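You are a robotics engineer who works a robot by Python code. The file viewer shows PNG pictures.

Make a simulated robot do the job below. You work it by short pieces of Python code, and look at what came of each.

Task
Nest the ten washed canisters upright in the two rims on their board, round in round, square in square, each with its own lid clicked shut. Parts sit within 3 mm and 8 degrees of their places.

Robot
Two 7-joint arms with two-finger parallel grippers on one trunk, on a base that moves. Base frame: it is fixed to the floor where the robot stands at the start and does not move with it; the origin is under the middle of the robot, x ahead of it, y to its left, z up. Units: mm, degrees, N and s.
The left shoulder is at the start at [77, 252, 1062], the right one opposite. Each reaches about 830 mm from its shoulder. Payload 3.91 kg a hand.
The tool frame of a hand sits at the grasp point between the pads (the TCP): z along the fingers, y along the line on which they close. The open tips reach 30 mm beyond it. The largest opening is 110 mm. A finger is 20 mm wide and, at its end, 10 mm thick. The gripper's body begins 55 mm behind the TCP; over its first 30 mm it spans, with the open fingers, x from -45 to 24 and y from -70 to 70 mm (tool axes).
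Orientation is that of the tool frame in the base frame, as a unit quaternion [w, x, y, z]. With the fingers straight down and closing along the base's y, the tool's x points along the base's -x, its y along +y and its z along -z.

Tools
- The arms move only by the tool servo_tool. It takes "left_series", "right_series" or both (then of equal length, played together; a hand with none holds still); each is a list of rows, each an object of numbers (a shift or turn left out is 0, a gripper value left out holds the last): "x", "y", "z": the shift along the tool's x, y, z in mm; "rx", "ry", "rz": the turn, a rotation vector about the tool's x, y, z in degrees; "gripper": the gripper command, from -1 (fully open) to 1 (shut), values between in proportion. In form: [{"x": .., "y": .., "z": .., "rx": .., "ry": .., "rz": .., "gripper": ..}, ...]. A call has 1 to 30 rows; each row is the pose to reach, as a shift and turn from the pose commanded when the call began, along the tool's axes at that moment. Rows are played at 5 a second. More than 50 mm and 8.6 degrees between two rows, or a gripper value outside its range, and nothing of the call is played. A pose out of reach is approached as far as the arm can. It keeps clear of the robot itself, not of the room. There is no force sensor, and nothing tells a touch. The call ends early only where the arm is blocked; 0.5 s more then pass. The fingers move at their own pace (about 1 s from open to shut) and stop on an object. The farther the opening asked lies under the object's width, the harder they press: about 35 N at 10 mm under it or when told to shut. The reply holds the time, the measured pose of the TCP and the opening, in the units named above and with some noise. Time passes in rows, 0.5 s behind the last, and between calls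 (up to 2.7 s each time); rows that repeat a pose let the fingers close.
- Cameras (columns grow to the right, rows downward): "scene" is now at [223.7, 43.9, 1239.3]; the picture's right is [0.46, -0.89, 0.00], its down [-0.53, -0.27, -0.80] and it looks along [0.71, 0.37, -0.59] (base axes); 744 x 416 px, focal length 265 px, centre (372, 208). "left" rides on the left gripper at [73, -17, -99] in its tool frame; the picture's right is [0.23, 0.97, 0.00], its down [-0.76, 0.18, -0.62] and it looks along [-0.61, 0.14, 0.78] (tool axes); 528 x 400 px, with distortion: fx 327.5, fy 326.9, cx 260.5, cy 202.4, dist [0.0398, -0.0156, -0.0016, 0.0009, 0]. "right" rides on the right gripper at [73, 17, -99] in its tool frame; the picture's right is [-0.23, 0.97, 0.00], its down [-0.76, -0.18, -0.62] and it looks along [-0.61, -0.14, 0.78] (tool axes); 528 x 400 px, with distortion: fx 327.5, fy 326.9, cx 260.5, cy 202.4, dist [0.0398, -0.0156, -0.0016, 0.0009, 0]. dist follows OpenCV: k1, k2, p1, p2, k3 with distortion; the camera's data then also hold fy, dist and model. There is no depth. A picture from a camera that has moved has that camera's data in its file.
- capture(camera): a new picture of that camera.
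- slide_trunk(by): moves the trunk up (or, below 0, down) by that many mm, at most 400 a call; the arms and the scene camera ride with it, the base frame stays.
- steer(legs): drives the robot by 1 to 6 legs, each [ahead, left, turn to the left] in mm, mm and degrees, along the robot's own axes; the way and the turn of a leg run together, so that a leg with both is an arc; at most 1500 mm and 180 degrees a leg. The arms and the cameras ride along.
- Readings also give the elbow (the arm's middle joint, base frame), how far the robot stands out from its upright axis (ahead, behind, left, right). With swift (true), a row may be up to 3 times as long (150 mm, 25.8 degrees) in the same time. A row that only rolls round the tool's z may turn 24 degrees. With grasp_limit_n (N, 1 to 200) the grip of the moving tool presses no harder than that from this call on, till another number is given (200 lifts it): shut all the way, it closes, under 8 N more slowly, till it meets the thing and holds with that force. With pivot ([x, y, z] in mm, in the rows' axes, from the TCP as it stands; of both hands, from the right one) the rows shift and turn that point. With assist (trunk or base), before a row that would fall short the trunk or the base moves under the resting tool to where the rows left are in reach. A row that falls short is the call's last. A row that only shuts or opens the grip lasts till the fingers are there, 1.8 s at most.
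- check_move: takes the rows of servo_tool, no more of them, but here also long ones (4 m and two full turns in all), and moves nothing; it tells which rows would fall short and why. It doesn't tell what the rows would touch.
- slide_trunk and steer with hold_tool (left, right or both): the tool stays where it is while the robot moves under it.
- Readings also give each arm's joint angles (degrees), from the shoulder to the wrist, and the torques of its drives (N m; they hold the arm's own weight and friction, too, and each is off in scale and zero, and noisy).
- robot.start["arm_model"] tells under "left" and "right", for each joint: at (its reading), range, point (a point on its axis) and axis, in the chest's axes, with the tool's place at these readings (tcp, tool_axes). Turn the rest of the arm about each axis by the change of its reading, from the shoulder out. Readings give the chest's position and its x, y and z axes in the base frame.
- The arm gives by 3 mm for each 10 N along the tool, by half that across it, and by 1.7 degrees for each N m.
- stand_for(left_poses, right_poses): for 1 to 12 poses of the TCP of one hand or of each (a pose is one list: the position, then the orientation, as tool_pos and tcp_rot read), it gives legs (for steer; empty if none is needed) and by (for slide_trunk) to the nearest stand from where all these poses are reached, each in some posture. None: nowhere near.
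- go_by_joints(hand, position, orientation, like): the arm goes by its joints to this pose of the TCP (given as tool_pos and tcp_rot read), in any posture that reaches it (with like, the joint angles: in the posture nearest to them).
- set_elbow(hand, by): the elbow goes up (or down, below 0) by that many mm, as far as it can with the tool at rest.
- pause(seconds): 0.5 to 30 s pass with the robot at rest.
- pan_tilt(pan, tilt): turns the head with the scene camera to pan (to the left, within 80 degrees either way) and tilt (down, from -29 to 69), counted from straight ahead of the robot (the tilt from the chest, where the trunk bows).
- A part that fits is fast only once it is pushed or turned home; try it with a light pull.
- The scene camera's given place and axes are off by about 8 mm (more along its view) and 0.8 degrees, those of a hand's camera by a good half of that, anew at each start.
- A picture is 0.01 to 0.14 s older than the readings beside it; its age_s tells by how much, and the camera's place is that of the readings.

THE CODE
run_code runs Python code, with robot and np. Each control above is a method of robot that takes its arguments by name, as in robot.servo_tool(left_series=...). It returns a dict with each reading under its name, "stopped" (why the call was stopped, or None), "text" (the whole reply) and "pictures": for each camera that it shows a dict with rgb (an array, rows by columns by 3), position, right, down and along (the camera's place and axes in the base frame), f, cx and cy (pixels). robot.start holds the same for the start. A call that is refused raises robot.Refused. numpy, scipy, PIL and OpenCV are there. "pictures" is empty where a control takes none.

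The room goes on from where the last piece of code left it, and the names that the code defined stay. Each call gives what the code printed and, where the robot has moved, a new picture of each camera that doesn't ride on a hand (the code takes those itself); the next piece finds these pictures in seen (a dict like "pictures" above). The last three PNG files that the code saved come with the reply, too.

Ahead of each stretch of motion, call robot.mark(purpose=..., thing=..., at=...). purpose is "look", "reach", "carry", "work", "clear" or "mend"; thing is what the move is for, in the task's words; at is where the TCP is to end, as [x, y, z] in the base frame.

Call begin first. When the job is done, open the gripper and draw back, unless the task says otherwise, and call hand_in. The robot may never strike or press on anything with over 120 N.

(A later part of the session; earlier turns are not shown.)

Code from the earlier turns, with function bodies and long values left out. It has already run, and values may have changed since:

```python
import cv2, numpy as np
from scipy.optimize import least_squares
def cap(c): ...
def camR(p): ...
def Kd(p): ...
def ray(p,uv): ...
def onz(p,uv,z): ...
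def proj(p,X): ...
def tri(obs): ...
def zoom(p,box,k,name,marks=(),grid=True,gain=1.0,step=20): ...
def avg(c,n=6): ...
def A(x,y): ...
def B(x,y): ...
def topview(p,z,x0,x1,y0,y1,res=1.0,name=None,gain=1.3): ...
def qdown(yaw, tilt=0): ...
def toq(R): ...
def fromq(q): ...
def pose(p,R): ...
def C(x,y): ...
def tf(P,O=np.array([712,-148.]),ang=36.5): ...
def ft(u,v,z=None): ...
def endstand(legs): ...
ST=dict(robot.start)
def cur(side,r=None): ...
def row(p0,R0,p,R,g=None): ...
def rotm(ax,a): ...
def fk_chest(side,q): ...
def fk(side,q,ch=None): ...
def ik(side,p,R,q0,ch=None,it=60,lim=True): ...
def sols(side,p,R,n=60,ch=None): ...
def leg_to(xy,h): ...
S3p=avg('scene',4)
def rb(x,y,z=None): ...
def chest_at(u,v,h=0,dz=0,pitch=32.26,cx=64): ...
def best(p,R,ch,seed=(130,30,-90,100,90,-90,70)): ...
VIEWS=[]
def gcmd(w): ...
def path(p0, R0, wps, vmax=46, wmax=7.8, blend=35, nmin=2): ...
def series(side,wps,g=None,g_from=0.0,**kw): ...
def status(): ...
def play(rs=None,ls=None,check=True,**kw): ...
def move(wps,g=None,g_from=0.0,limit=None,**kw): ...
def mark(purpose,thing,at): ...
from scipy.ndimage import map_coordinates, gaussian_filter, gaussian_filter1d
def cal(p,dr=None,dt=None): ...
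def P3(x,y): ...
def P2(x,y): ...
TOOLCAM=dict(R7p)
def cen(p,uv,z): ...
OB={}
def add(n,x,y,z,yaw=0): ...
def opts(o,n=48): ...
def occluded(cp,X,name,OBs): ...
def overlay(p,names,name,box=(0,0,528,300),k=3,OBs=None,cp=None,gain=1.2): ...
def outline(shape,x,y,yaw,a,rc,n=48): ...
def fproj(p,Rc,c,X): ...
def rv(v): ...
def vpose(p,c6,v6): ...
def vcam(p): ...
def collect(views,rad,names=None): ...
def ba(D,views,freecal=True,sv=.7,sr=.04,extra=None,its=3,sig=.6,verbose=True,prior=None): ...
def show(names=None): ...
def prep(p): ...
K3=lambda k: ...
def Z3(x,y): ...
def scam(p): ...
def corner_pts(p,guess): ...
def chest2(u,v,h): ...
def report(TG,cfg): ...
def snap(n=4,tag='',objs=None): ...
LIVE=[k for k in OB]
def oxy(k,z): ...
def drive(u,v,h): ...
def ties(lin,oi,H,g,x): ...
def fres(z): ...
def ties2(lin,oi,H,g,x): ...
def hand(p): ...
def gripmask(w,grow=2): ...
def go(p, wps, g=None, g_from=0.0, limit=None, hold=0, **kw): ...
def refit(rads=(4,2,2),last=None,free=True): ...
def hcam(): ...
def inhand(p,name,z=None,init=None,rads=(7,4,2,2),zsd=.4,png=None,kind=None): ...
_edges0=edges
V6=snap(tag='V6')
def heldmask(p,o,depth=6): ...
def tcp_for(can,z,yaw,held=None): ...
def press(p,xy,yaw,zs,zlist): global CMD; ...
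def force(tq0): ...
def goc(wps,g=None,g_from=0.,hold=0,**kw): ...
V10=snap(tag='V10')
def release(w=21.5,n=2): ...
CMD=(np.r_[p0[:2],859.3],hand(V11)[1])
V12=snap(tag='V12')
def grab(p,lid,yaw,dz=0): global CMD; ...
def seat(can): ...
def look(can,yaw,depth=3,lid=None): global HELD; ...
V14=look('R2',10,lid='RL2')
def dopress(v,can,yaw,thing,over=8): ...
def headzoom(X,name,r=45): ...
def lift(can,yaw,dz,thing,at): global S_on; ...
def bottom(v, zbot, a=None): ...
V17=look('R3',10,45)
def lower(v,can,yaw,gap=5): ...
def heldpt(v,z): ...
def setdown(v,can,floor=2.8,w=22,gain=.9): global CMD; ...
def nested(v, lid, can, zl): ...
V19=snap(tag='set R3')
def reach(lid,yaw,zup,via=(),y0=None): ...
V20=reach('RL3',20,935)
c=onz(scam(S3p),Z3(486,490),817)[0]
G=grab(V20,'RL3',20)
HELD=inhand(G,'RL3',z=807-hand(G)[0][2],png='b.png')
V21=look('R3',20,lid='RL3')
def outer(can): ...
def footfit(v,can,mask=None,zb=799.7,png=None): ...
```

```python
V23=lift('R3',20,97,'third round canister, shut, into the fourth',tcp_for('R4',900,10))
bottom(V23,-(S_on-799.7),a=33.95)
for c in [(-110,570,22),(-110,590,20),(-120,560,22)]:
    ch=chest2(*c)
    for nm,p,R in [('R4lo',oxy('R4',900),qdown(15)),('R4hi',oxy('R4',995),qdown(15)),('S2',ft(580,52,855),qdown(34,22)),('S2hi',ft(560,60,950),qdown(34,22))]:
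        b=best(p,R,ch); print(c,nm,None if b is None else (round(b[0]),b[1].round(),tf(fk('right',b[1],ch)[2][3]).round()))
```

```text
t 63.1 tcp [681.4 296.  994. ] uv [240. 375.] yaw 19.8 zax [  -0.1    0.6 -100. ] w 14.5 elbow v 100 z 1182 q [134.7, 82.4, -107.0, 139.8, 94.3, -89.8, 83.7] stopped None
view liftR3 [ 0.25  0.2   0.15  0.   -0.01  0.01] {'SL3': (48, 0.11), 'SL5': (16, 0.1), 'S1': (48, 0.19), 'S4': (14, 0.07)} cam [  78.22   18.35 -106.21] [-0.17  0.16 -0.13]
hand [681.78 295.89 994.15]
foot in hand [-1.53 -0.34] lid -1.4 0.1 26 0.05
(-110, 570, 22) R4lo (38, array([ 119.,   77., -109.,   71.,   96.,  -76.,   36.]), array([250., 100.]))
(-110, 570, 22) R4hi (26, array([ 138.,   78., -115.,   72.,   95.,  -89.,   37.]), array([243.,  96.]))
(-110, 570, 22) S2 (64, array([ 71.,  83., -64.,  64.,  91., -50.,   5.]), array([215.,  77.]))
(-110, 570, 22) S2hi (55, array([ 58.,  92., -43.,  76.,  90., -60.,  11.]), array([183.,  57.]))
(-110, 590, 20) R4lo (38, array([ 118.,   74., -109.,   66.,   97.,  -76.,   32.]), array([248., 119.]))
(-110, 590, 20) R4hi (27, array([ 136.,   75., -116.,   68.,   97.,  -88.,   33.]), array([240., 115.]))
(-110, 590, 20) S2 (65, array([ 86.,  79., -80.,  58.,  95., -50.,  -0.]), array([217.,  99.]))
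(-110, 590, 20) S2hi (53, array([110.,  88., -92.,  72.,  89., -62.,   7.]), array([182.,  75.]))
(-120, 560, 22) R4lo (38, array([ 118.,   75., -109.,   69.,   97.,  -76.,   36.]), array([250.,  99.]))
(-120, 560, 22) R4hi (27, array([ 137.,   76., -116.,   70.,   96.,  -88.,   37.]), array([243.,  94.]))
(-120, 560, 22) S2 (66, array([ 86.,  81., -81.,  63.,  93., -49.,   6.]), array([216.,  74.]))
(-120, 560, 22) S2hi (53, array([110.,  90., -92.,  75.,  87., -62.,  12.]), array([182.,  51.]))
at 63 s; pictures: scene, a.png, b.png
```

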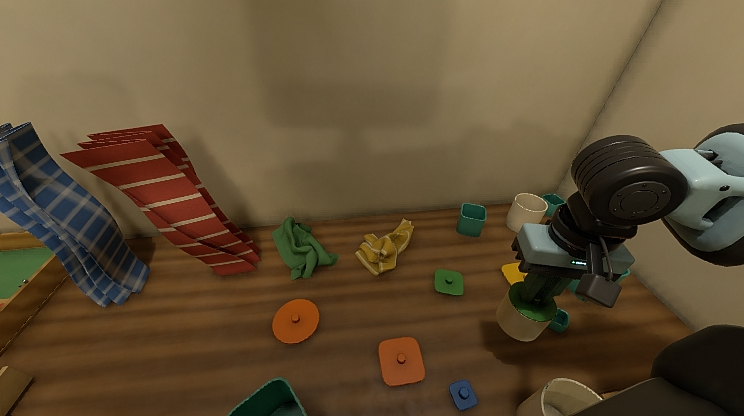

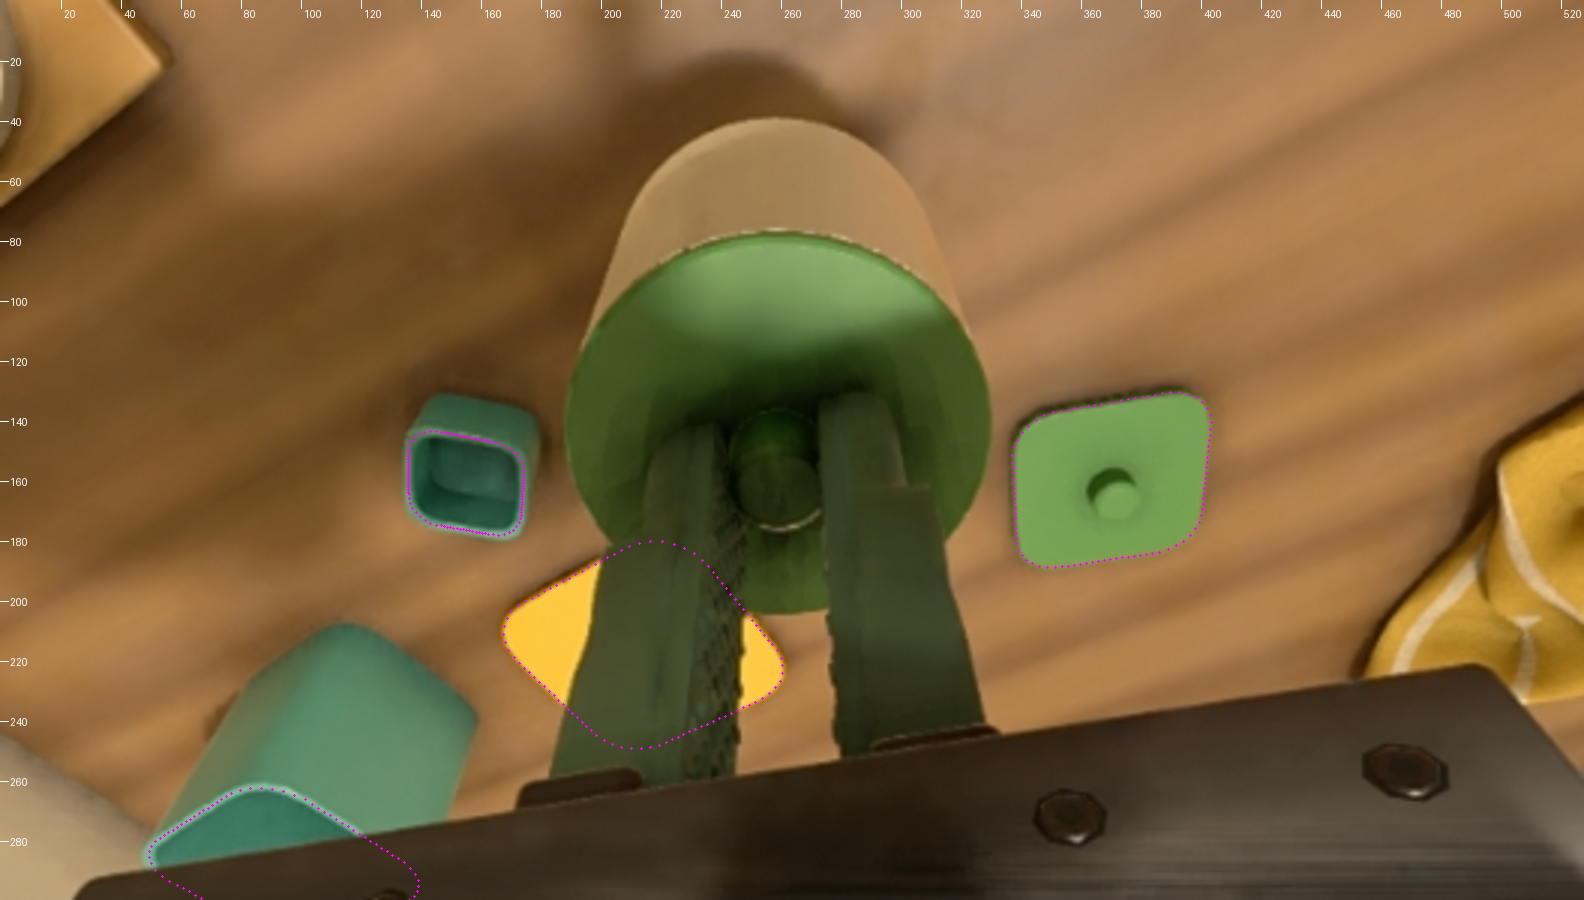

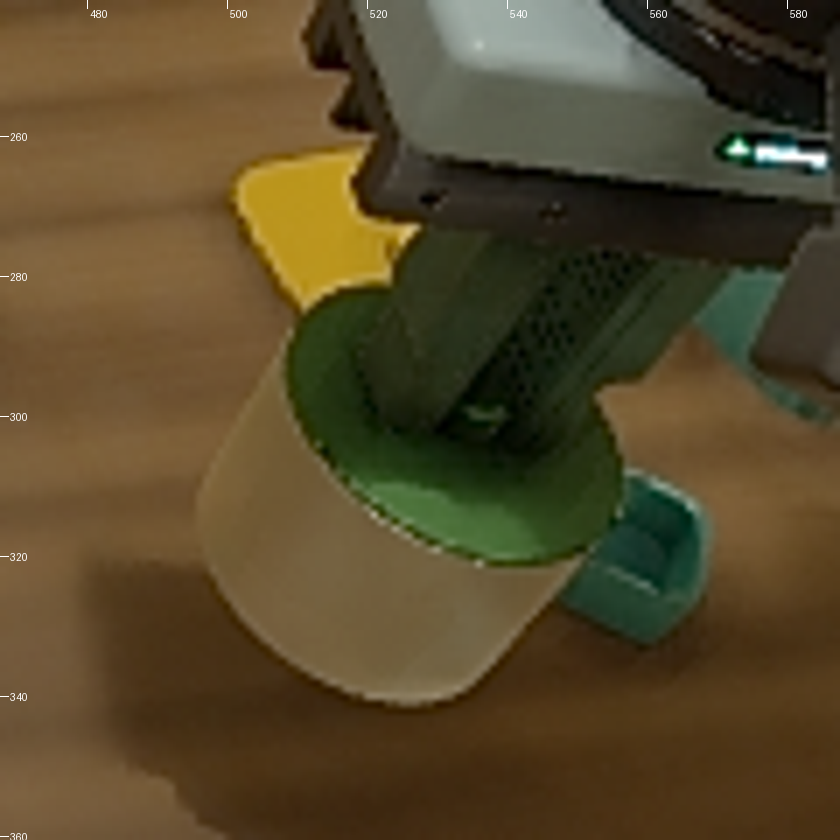

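```python
HELD.update(x=-1.5,y=-.2)
drive(-110,605,20)
go(None,[(tcp_for('R4',998,20)+np.r_[ft(-15,18)-ft(0,0),0],qdown(20)),(tcp_for('R4',993,20),qdown(20))],vmax=36)
V24=look('R4',20,65); footfit(V24,'R4')
```

```text
base [-113.84  609.58] 20.1
t 64.6 tcp [716.2 359.7 994.3] uv [305. 406.] yaw 30.0 zax [  -0.2    0.6 -100. ] w 14.5 elbow v 111 z 1180 q [134.7, 82.4, -107.0, 139.8, 94.2, -89.7, 83.7] stopped None
t 67.4 tcp [1067.2  296.2  993. ] uv [550. 146.] yaw 20.1 zax [   0.2    0.2 -100. ] w 14.5 elbow v 136 z 1183 q [125.8, 75.4, -103.3, 63.0, 93.5, -89.6, 23.9] stopped None
view overR4 [-0.35 -0.26 -0.01 -0.01  0.   -0.  ] {'R4': (22, 0.4), 'S2': (28, 0.21)} cam [  78.34   18.43 -106.21] [-0.19  0.17 -0.14]
hand [1066.52  295.66  992.19] want [1067.29  296.33] seat 917.0909163947894
R4     [1065.95  295.63  882.22   14.58   39.47   15.51] uv [548. 146.] [0.47 0.38 0.54 2.81 0.19 3.  ]
foot R4 [1065.22  295.7    14.58] rim fit [1065.95  295.63   14.58] 14 0.03
at 67 s; pictures: scene, a.png
```

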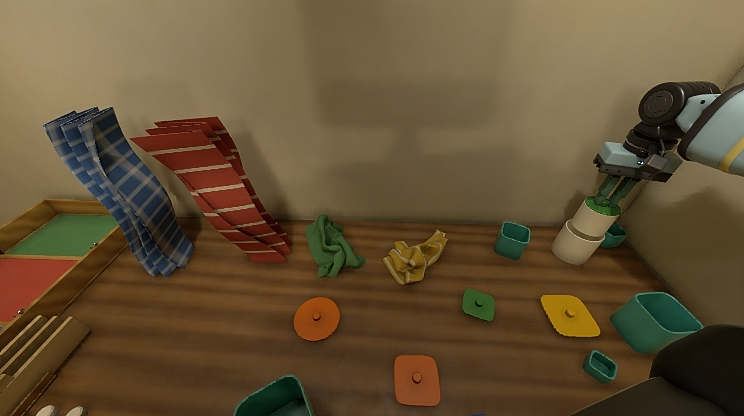

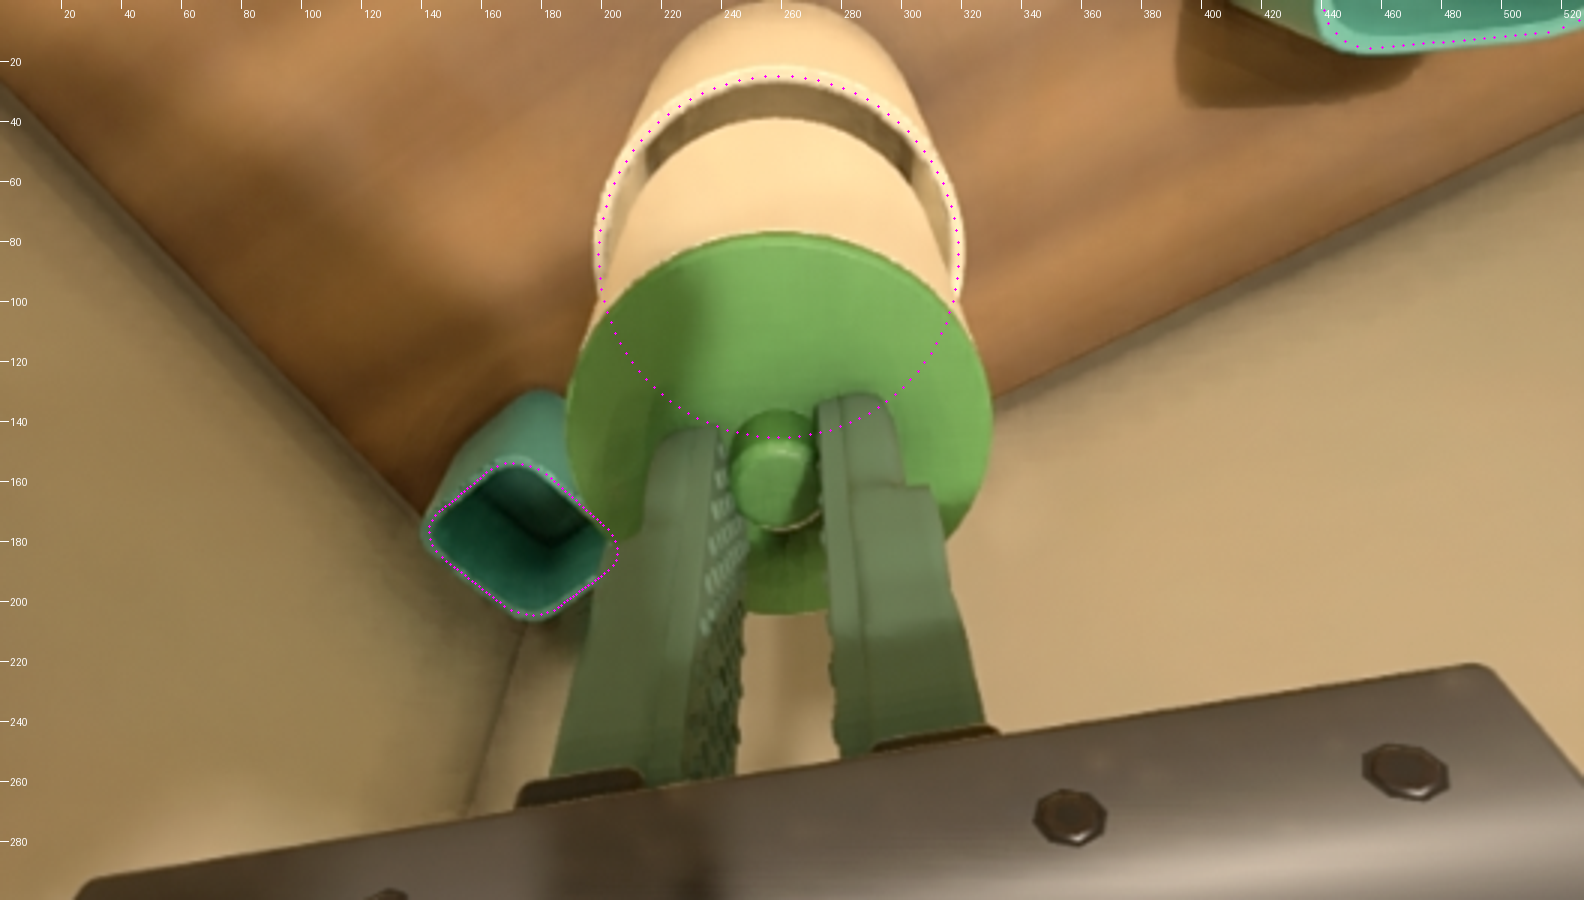

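```python
_edges00=_edges0
def _edges0(p,cp,X,N,kind,rad,mask=None,sig=1.0):
    if kind!='rim': return _edges00(p,cp,X,N,kind,rad,mask,sig)
    e,n,ok=_edges00(p,cp,X,N,kind,rad,mask,sig)
    hw=1.9 if X[0,2]<820 and X[0,2]>816 else 1.4
    uv=proj(cp,X); h=((proj(cp,X+N*hw)-uv)*n).sum(1)
    if np.median(h)<1.7: return e,n,ok
    t=np.c_[-n[:,1],n[:,0]]; s=np.arange(-rad-12,rad+12.01,.25); img=p['f32']; prof=0; H,W=img.shape[:2]
    for dt in (-1.5,0,1.5):
        G=uv[:,None,:]+n[:,None,:]*s[None,:,None]+t[:,None,:]*dt
        prof=prof+cv2.remap(img,G[...,0].astype(np.float32),G[...,1].astype(np.float32),cv2.INTER_CUBIC)/3
    gr=np.sqrt((gaussian_filter1d(prof,4*.7,axis=1,order=1)**2).sum(2))*4
    ss=np.arange(-rad,rad+.01,.05); off=np.zeros(len(X)); b=np.zeros(len(X))
    for i in range(len(X)):
        hh=min(h[i],9); sc=np.sqrt(np.interp(ss-hh,s,gr[i]))+np.sqrt(np.interp(ss+hh,s,gr[i])); sc=gaussian_filter1d(sc,4,mode='nearest'); j=sc.argmax(); off[i]=ss[j]; b[i]=sc[j]
    e=uv+n*off[:,None]; ok=(b>4)&(abs(off)<rad-.1)
    ok&=(((X-cp['position'])@cp['along'])>20)&(np.abs(ray(cp,np.clip(uv,-50,800))-(X-cp['position'])/np.linalg.norm(X-cp['position'],axis=1)[:,None]).max(1)<.02)
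    for E in (e+n*h[:,None],e-n*h[:,None]):
        ok&=(E[:,0]>2)&(E[:,0]<W-3)&(E[:,1]>2)&(E[:,1]<H-3)
        if mask is not None: ok&=mask[np.clip(E[:,1].round().astype(int),0,H-1),np.clip(E[:,0].round().astype(int),0,W-1)]==0
    return e,n,ok
edges=_edges0
for p in VIEWS: p.pop('_D',None)
refit((3,2,2)); show(); footfit(V24,'R4');footfit(V21,'R3');footfit(V14,'R2')
nested(V12,'RL1','R2',827.7);nested(V19,'RL2','R3',847.4)
overlay(V24,LIVE,'a.png',box=(120,0,360,220),k=5); print(hand(V24)[0],tcp_for('R4',0,20))
```

```text
view overR4 [-0.28 -0.27  0.05 -0.01  0.01 -0.01] {'S3': (12, 0.15), 'R4': (20, 0.13), 'S2': (29, 0.19)} cam [  78.34   18.41 -106.21] [-0.16  0.16 -0.13]
SL1    [563.31 339.13 807.25  44.72  19.38   9.41] uv [170. 480.] [0.33 0.28 0.51 0.91 0.11 0.67]
SL2    [479.25 279.24 807.3   -7.74  25.3   11.81] uv [ 67. 482.] [0.32 0.29 0.5  0.78 0.13 0.78]
SL3    [768.05 422.29 807.33  17.47  32.31  15.26] uv [384. 425.] [0.34 0.3  0.48 0.29 0.06 0.35]
SL4    [562.35 452.   807.27  36.56  38.85  18.27] uv [237. 571.] [0.35 0.31 0.48 0.37 0.11 0.52]
SL5    [864.57 265.29 807.18  38.52  45.39  21.39] uv [368. 241.] [0.3  0.27 0.48 0.23 0.07 0.41]
RL1    [1025.41  165.9   807.18    5.99   21.14    8.82] uv [439.  66.] [ 0.36  0.36  0.55 15.    0.09  3.  ]
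RL2    [867.65 463.18 807.18   7.94  27.47  11.55] uv [489. 399.] [ 0.39  0.34  0.53 15.    0.09  3.  ]
RL3    [610.94 562.77 807.22   5.69  33.97  14.28] uv [342. 631.] [ 0.43  0.37  0.52 15.    0.12  3.  ]
RL4    [452.32 392.4  807.22  -8.48  40.14  17.01] uv [113. 589.] [ 0.34  0.32  0.52 15.    0.1   3.  ]
R5     [573.57 210.44 902.73  -6.36  45.59  18.24] uv [102. 370.] [ 0.29  0.22  0.53 15.    0.08  3.  ]
R3     [678.27 296.24 862.73  -6.3   32.67  12.78] uv [237. 377.] [ 0.3   0.23  0.49 15.    0.07  3.  ]
R2     [806.56 102.   842.73 -12.95  26.1   10.05] uv [225. 145.] [ 0.24  0.25  0.49 15.    0.06  3.  ]
R1     [864.14  25.64 822.89  -1.59  19.57   7.32] uv [226.  49.] [ 0.28  0.29  0.5  15.    0.08  3.  ]
S1     [783.48 205.66 822.3   -6.04  18.03   9.26] uv [268. 242.] [0.26 0.23 0.46 0.35 0.04 0.25]
ringR  [662.76  50.04 818.27  18.52  50.51  22.  ] uv [ 78. 188.] [ 0.23  0.22  0.48 15.    0.08  3.  ]
ringS  [735.59 -47.65 818.29  36.75  48.78  23.39] uv [79. 67.] [0.24 0.29 0.5  0.19 0.09 0.37]
S4     [915.08 147.65 882.56  42.7   37.31  17.77] uv [339. 117.] [0.29 0.28 0.47 0.27 0.08 0.39]
S3     [976.94 424.22 862.47  11.17  30.91  14.73] uv [553. 302.] [0.42 0.38 0.51 0.57 0.11 0.67]
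R4     [1064.84  295.5   882.67   14.63   39.09   15.51] uv [547. 147.] [ 0.43  0.37  0.51 15.    0.12  3.  ]
S5     [374.  557.  902.3 -16.   43.9  21. ] uv [148. 768.] 
RL5    [525.56 665.52 807.2    0.    47.    19.74] uv [334. 765.] 
S2     [1174.23  227.94  842.35   46.53   24.43   11.76] uv [595.  27.] [0.53 0.44 0.53 0.71 0.11 0.65]
RL1@   [807.   101.32 828.     6.92  21.12   8.82] uv [225. 144.] [ 0.49  0.52  0.69 15.    0.1   3.  ]
foot R4 [1065.09  295.62   14.63] rim fit [1064.84  295.5    14.63] 14 0.03
foot R3 [678.31 296.37  -6.3 ] rim fit [678.27 296.24  -6.3 ] 26 0.06
foot R2 [807.32 102.07 -12.95] rim fit [806.56 102.   -12.95] 30 0.09
inner minus outer: 1.03 -1.48 yaw 1.6 outer moved 0.24 0.08 [(np.int64(63), np.float64(0.2)), (np.int64(65), np.float64(0.17))]
inner minus outer: 1.55 -0.57 yaw -0.0 outer moved -0.00 0.01 [(np.int64(31), np.float64(0.17)), (np.int64(57), np.float64(0.24))]
[1066.59  295.65  992.25] [1066.18  296.2     0.  ]
at 67 s; pictures: n.png, a.png
```

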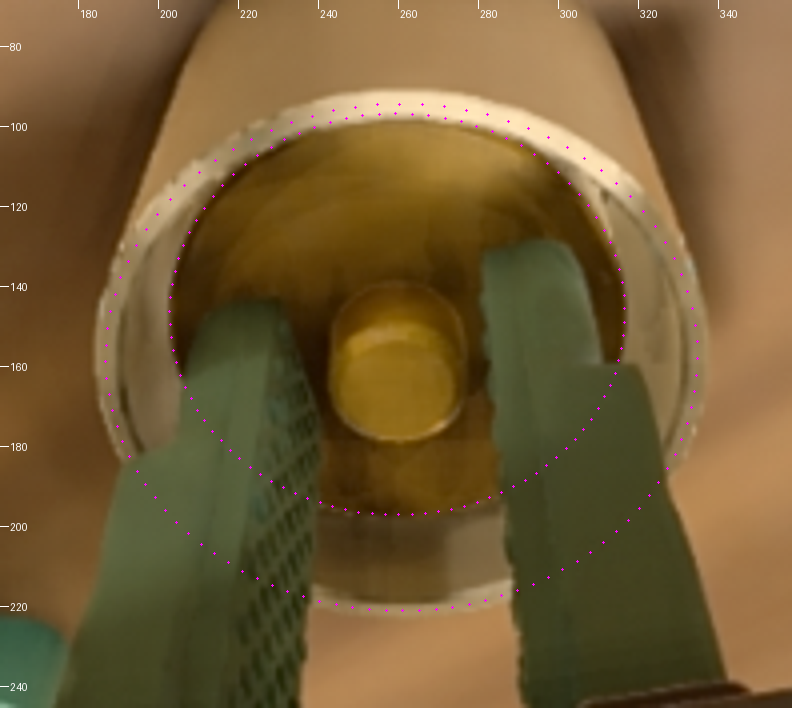

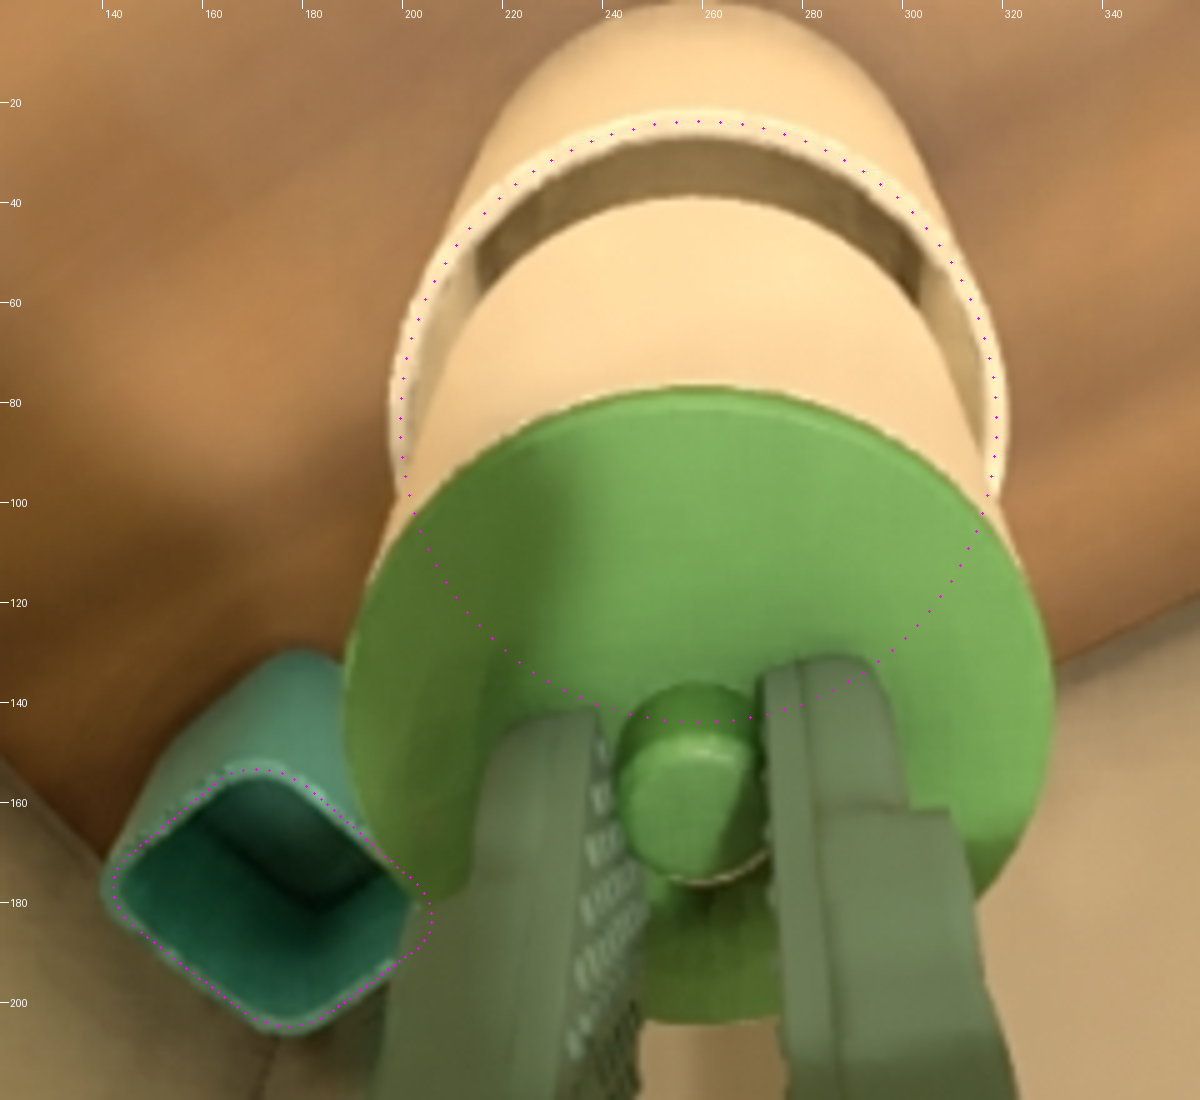

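```python
def lower(v,can,yaw,gap=5,bias=(0,0)):
    p0,R0=hand(v); t=tcp_for(can,S_on+2.8+gap,yaw)+np.r_[bias,0]
    rs=[row(p0,R0,np.r_[t[:2],p0[2]-3],qdown(yaw))]+[row(p0,R0,q,R) for q,R,s in path(np.r_[t[:2],p0[2]-3],qdown(yaw),[(t,qdown(yaw))],vmax=20)]
    play(rs)
    w=snap(tag='in'+can); refit(); print('hand',hand(w)[0],'want',tcp_for(can,S_on+2.8,yaw)+np.r_[bias,0],'foot',heldpt(w,-(S_on-799.7)*.75)); show([can])
    uv=proj(vcam(w),opts(OB[can])[0]); lo=np.maximum(uv.min(0)-30,0).astype(int); hi=np.minimum(uv.max(0)+30,[528,400]).astype(int)
    overlay(w,[can],'a.png',box=(lo[0],lo[1],hi[0],hi[1]),k=int(1100/(hi-lo).max())); return w
def setdown(v,can,floor=2.8,w=22,gain=.85,bias=(0,0)):
    global CMD
    p0,R0=hand(v); foot=heldpt(v,-(S_on-799.7)*.75); d=(np.array([OB[can]['x'],OB[can]['y']])+bias-foot[:2])*gain
    t=np.r_[p0[:2]+d,S_on+floor-1.2]; print('shift',d)
    rs=[row(p0,R0,np.r_[t[:2],p0[2]-1.5],R0),row(p0,R0,t,R0),row(p0,R0,t,R0)]
    rs+=[dict(rs[-1],gripper=gcmd(w))]
    play(rs); CMD=(t,R0)
V25=lower(V24,'R4',20,bias=(-.8,.7))
```

```text
t 69.2 tcp [1064.9  295.9  905.9] uv [548. 147.] yaw 20.1 zax [   0.2    0.2 -100. ] w 14.5 elbow v 139 z 1164 q [117.1, 74.2, -108.6, 62.0, 98.2, -76.6, 23.3] stopped None
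view inR4 [-0.09 -0.13 -0.49  0.01  0.02 -0.01] {'R4': (32, 0.18), 'S2': (28, 0.2)} cam [  78.37   18.42 -106.21] [-0.15  0.17 -0.12]
hand [1064.77  296.05  905.31] want [1065.25  297.03  900.5 ] foot [1063.52  295.31  831.81]
R4     [1064.71  295.63  882.6    19.72   39.09   15.51] uv [547. 147.] [0.39 0.33 0.51 3.46 0.12 3.  ]
at 69 s; pictures: scene, a.png
```

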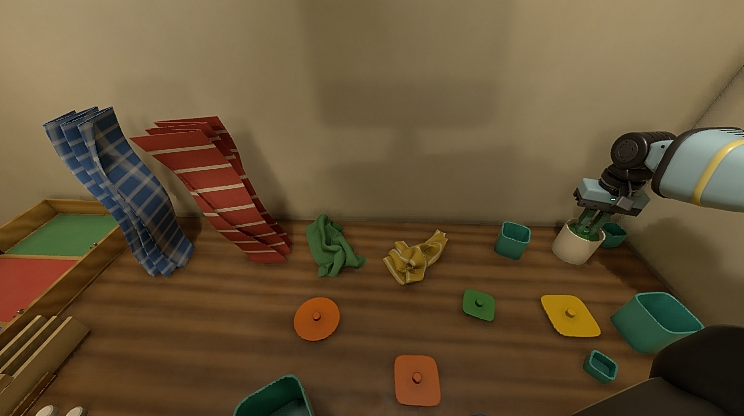

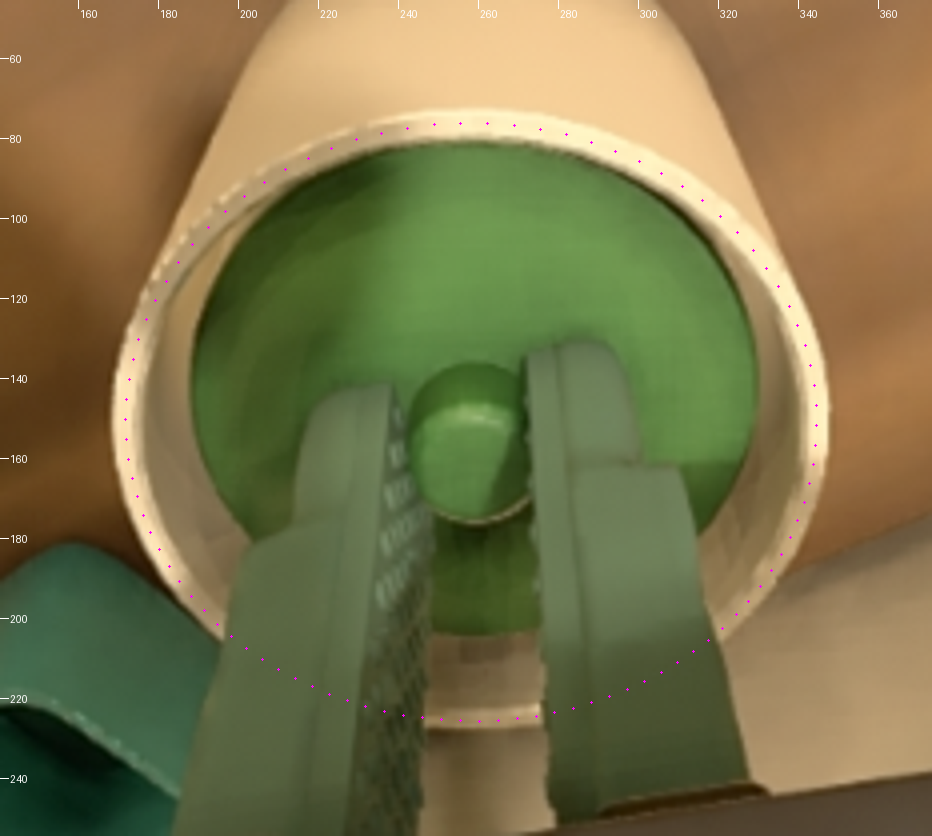

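```python
setdown(V25,'R4',bias=(-.8,.7))
V26=snap(tag='set R4'); refit(); nested(V26,'RL3','R4',867.6)
s=avg('scene',4); p0,R0=hand(V26)
def boxpts(x,y,z):
    P=[]
    for t in np.linspace(0,1,12):
        for a in range(2):
            for b in range(2):
                P+=[(x[0]+t*(x[1]-x[0]),y[a],z[b]),(x[a],y[0]+t*(y[1]-y[0]),z[b]),(x[a],y[b],z[0]+t*(z[1]-z[0]))]
    return np.array(P)
uv=proj(scam(s),p0+R0.apply(boxpts((-45,24),(-57,57),(-55,-110))))
zoom(s,(550,120,700,270),7,'a.png',marks=[uv],gain=1.4)
tc=vcam(TOOLCAM)
for q in [(495,221),(25,293),(527,250),(0,330)]:
    v=ray(tc,q)[0]; print(q,tc['position']+v*(24-tc['position'][0])/v[0])
```

```text
shift [0.34 0.87]
t 70.4 tcp [1064.6  297.2  900.1] uv [548. 148.] yaw 20.0 zax [  -0.4   -0.1 -100. ] w 22.3 elbow v 145 z 1160 q [116.2, 73.7, -108.5, 61.4, 98.6, -76.2, 23.1] stopped None
view set R4 [-0.46 -0.24  0.44 -0.01 -0.01 -0.01] {'R4': (32, 0.21), 'S2': (22, 0.22)} cam [  78.43   18.45 -106.21] [-0.16  0.17 -0.13]
inner minus outer: -1.72 1.77 yaw -9.5 outer moved 0.01 0.04 [(np.int64(34), np.float64(0.28)), (np.int64(64), np.float64(0.15))]
(495, 221) [ 24.    54.52 -56.25]
(25, 293) [ 24.   -53.89 -55.96]
(527, 250) [ 24.    55.62 -64.4 ]
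(0, 330) [ 24.   -53.92 -65.81]
at 70 s; pictures: scene, n.png, a.png
```

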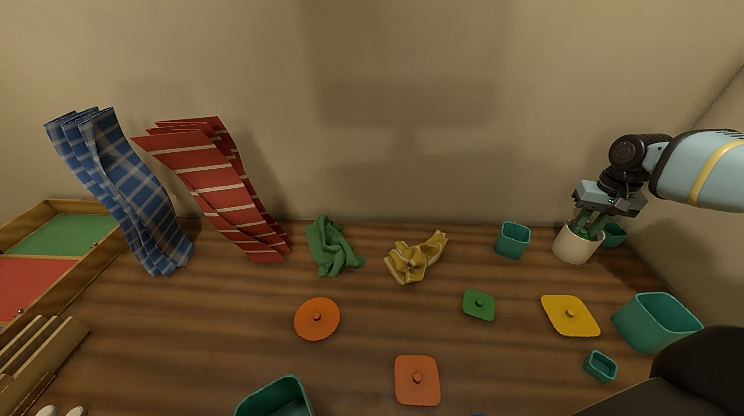

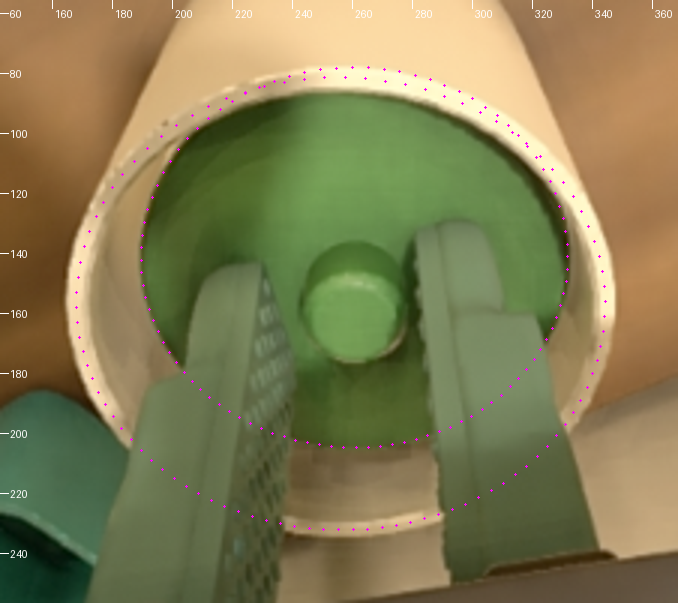

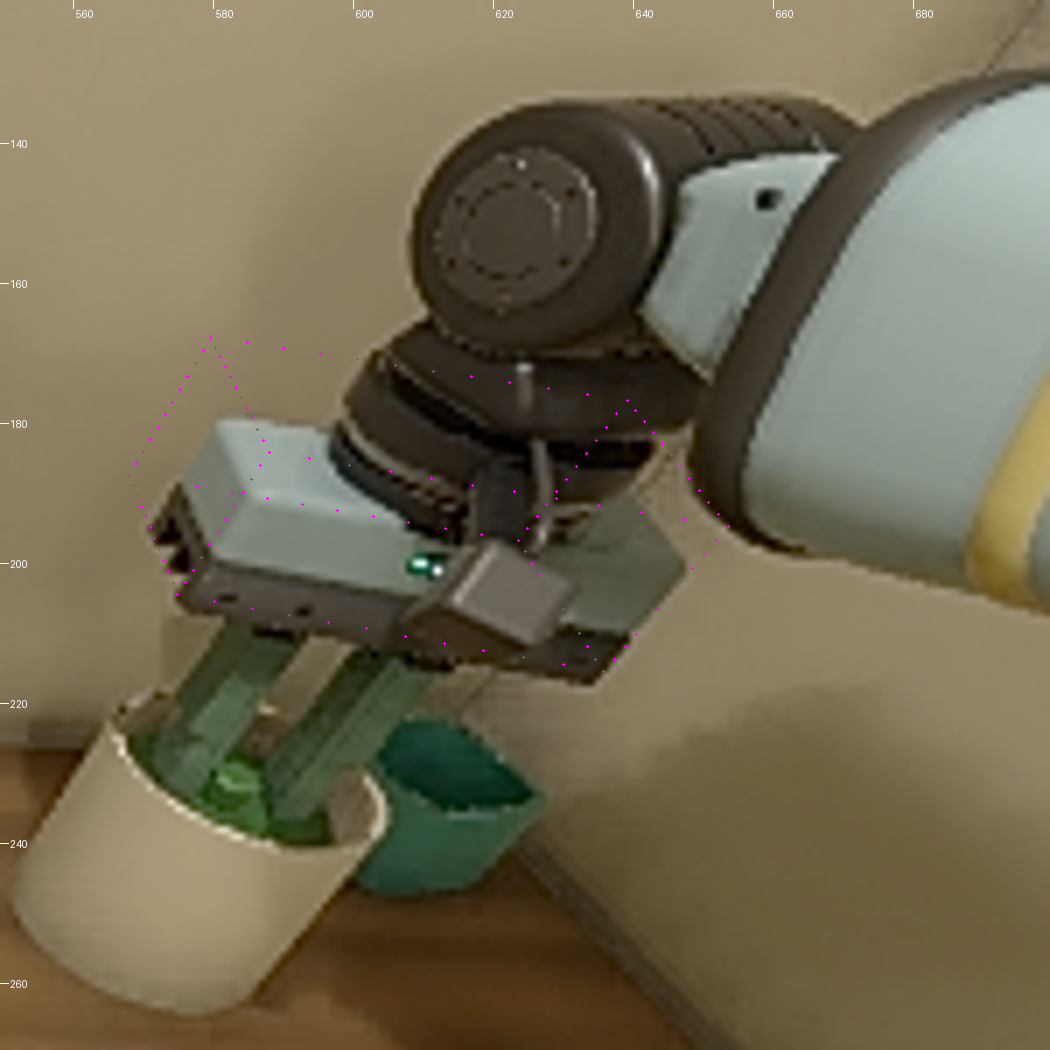

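```python
mark('mend','centre the third round canister in the fourth',CMD[0])
p0,R0=CMD
t=p0+[.9,-.9,0]
rs=[row(p0,R0,p0,R0,1.0),row(p0,R0,p0+[0,0,4],R0),row(p0,R0,t+[0,0,4],R0),row(p0,R0,t+[0,0,2],R0),row(p0,R0,t,R0)]
play(rs); CMD=(t,R0)
V27=snap(tag='set R4 b'); refit(); nested(V27,'RL3','R4',867.6); print(hand(V26)[0],hand(V27)[0])
```

```text
t 72.1 tcp [1066.3  297.2  900.5] uv [550. 147.] yaw 20.0 zax [  -0.2   -0.  -100. ] w 14.3 elbow v 144 z 1158 q [116.0, 73.6, -108.2, 60.8, 98.6, -76.3, 22.7] stopped None
view set R4 b [ 0.35 -0.36  0.3  -0.01 -0.01 -0.  ] {'R4': (32, 0.13), 'S2': (25, 0.12)} cam [  78.45   18.44 -106.21] [-0.15  0.17 -0.14]
inner minus outer: -0.07 0.15 yaw -6.3 outer moved -0.02 0.04 [(np.int64(40), np.float64(0.45)), (np.int64(63), np.float64(0.19))]
[1064.32  297.13  900.83] [1066.04  296.29  901.11]
at 72 s; pictures: scene, n.png
```

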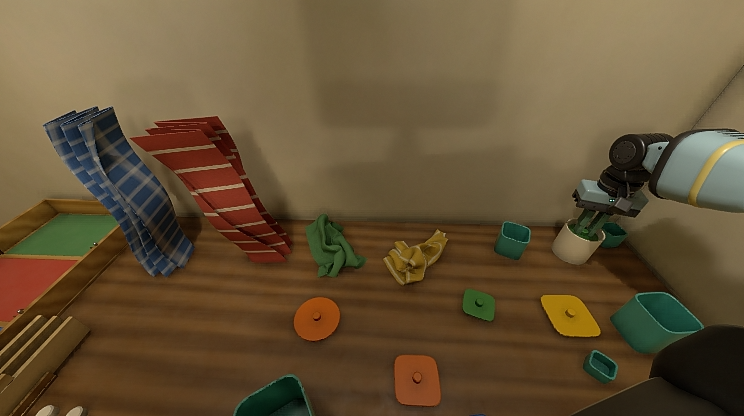

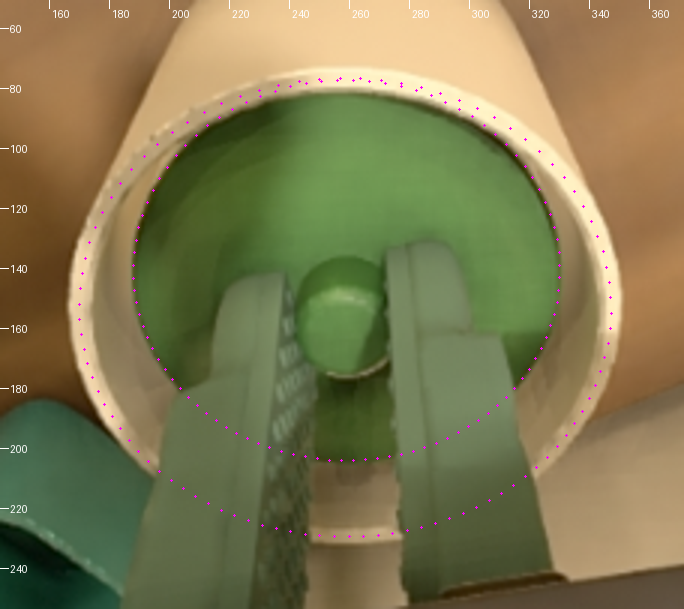

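```python
mark('clear','third round canister',CMD[0]+[0,0,35])
release(22,1)
V28=snap(tag='rel R4'); refit(); nested(V28,'RL3','R4',867.6)
o=OB['S2']; a=np.radians(o['yaw']); PW=np.array([o['x'],o['y']])+o['a']*np.array([-np.sin(a),np.cos(a)])+2*np.array([np.cos(a),np.sin(a)])
RP=qdown(38,22); TP=np.r_[PW,828.]-RP.apply([0,0,31]); print(TP,tf(TP))
mark('reach','second square canister, in the corner',TP)
p0,R0=CMD
pts=path(p0,R0,[(np.r_[p0[:2],942],R0),(np.r_[TP[:2],940]+np.r_[ft(-3,6)-ft(0,0),0],RP),(TP+[0,0,42]+np.r_[ft(0,3)-ft(0,0),0],RP)],vmax=30,blend=20)
rs=[row(p0,R0,q,R,(gcmd(17) if q[2]>930 or s>.4 else None)) for q,R,s in pts]
play(rs)
V29=snap(tag='preS2'); refit(); print(hand(V29)[0]); show(['S2']); overlay(V29,LIVE,'a.png'); headzoom(TP+[0,0,90],'b.png',80)
```

```text
t 72.7 tcp [1065.5  296.7  900.9] uv [549. 147.] yaw 20.1 zax [  -0.     0.2 -100. ] w 22.5 elbow v 144 z 1158 q [116.0, 73.6, -108.2, 60.9, 98.6, -76.2, 22.8] stopped None
view rel R4 [ 0.49  0.01  0.16 -0.   -0.02  0.  ] {'R4': (30, 0.19), 'S2': (23, 0.19)} cam [  78.44   18.43 -106.21] [-0.15  0.17 -0.14]
inner minus outer: -0.10 0.04 yaw -2.5 outer moved -0.04 0.01 [(np.int64(40), np.float64(0.52)), (np.int64(63), np.float64(0.18))]
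[1148.7   239.17  856.74] [581.34  51.47]
t 75.0 tcp [1146.7  242.5  898.8] uv [582.  55.] yaw 37.8 zax [ 29.6  22.8 -92.8] w 17.3 elbow v 120 z 1156 q [114.4, 79.9, -110.2, 54.3, 105.9, -52.4, -10.3] stopped None
view preS2 [ 0.1   0.15 -0.    0.   -0.    0.  ] {'R4': (19, 0.09), 'S2': (40, 0.17)} cam [  78.41   18.41 -106.16] [-0.15  0.17 -0.14]
[1146.25  242.02  898.95]
S2     [1174.25  228.04  842.26   46.54   24.41   12.43] uv [595.  27.] [0.41 0.29 0.48 0.39 0.08 0.35]
at 75 s; pictures: scene, n.png, a.png, b.png
```

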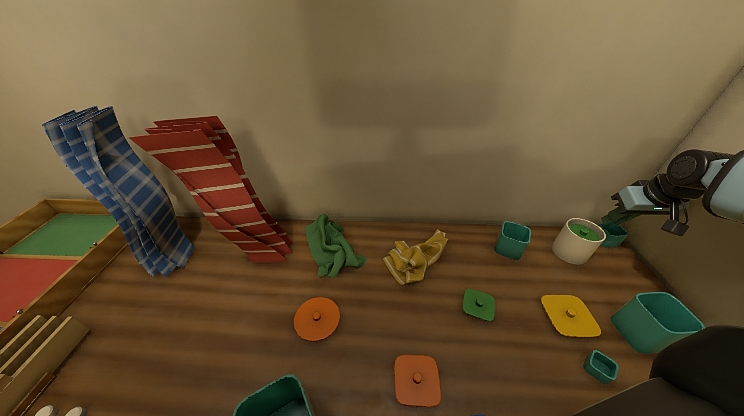

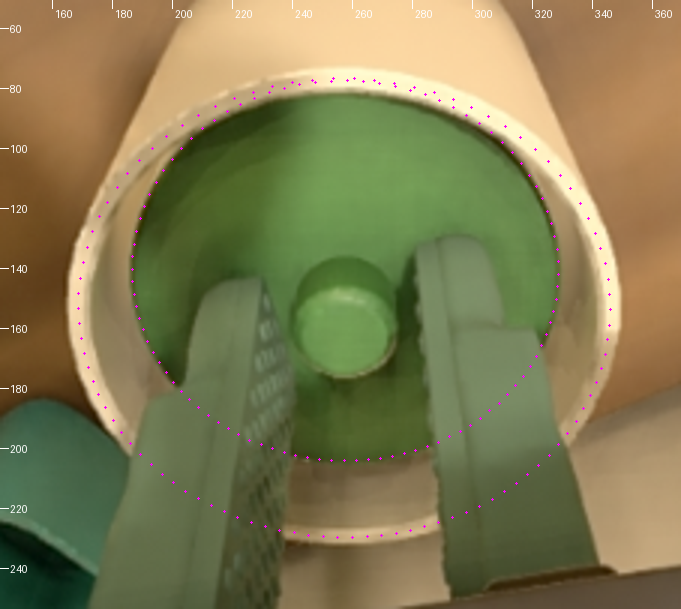

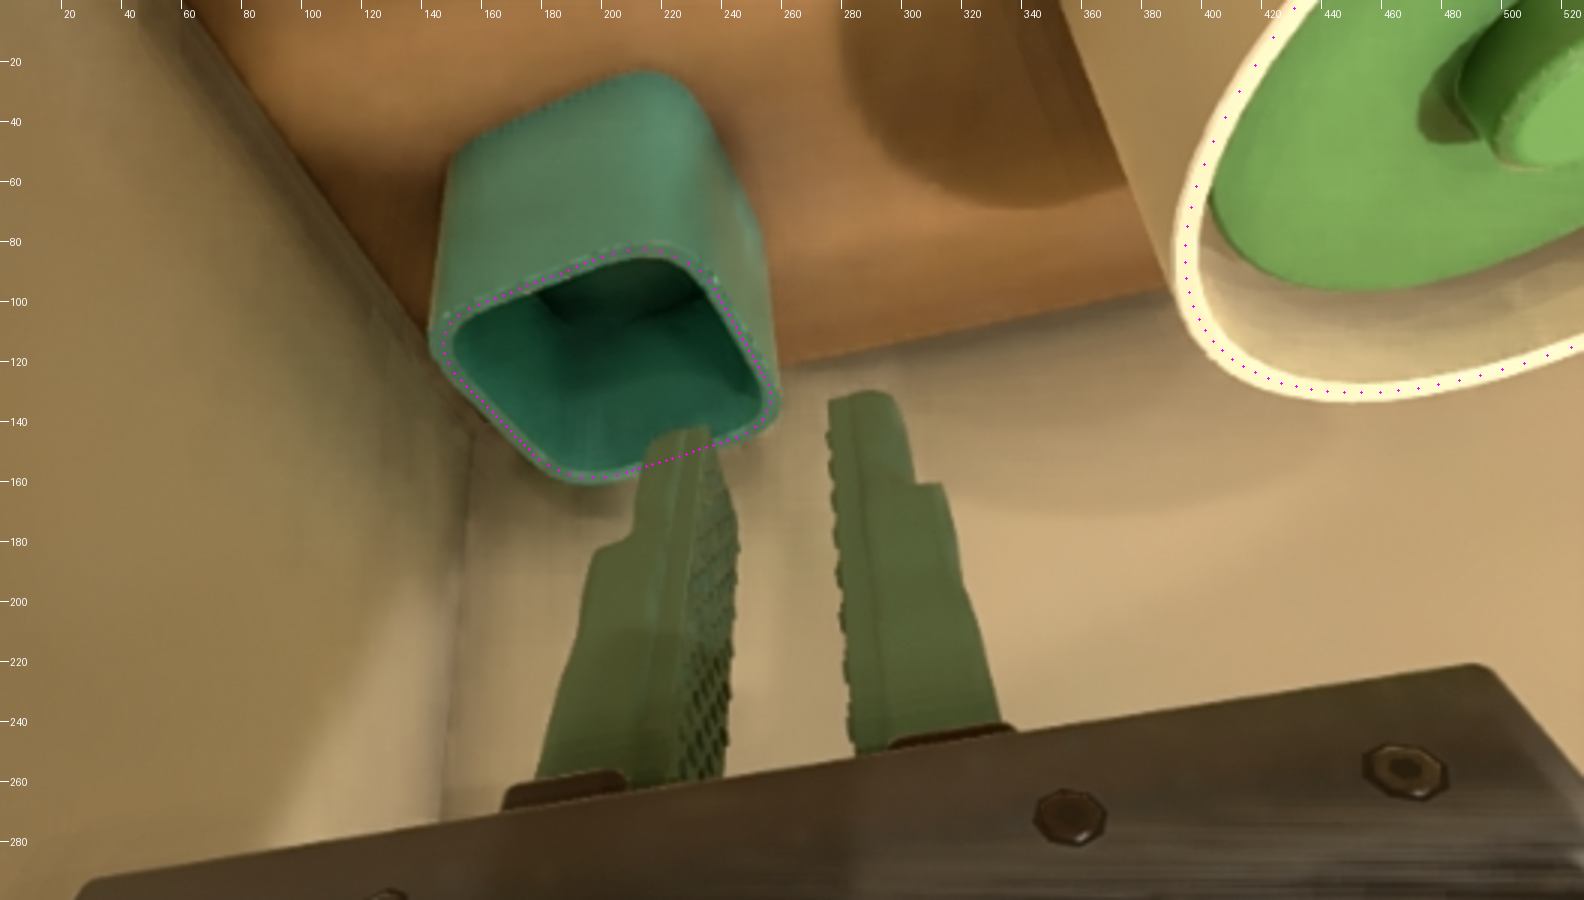

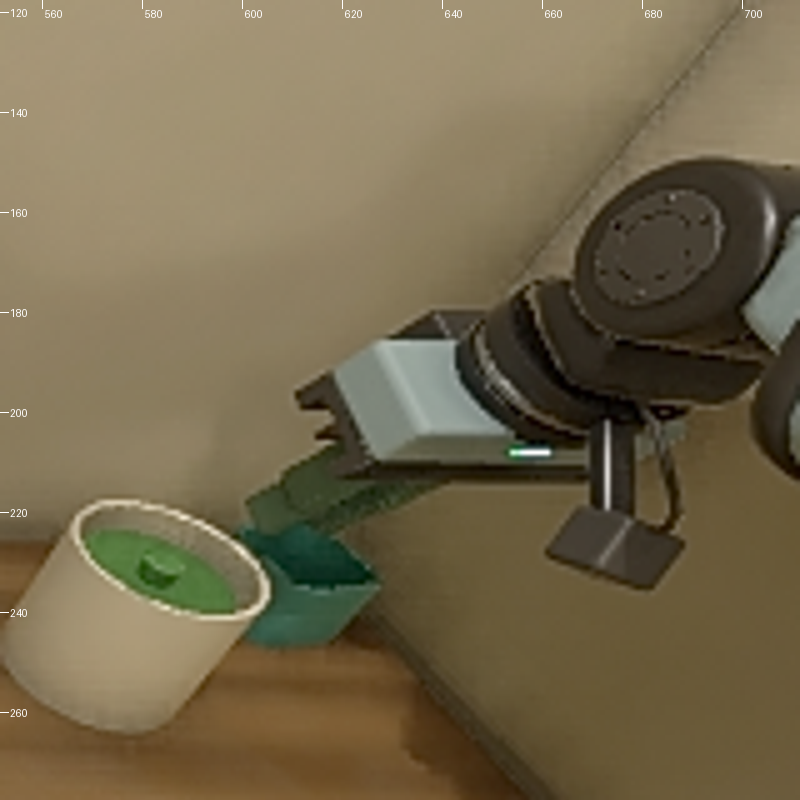

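```python
p0,R0=hand(V29)
rs=[row(p0,R0,q,R) for q,R,s in path(p0,R0,[(TP,RP)],vmax=15)]
rs+=[dict(rs[-1],gripper=1.0)]
play(rs); CMD=(TP,RP); LIVE.remove('S2')
V30=snap(tag='pinch',objs=[]); VIEWS.pop(); print(hand(V30)[0]); overlay(V30,['S2'],'a.png'); headzoom(TP+[0,0,60],'b.png',70)
```

```text
t 76.8 tcp [1149.5  239.3  857.8] uv [582.  51.] yaw 38.0 zax [ 30.   23.2 -92.5] w 2.5 elbow v 127 z 1142 q [105.9, 76.9, -109.6, 49.4, 113.5, -46.5, -15.2] stopped None
[1150.09  238.47  857.78]
at 77 s; pictures: scene, a.png, b.png
```

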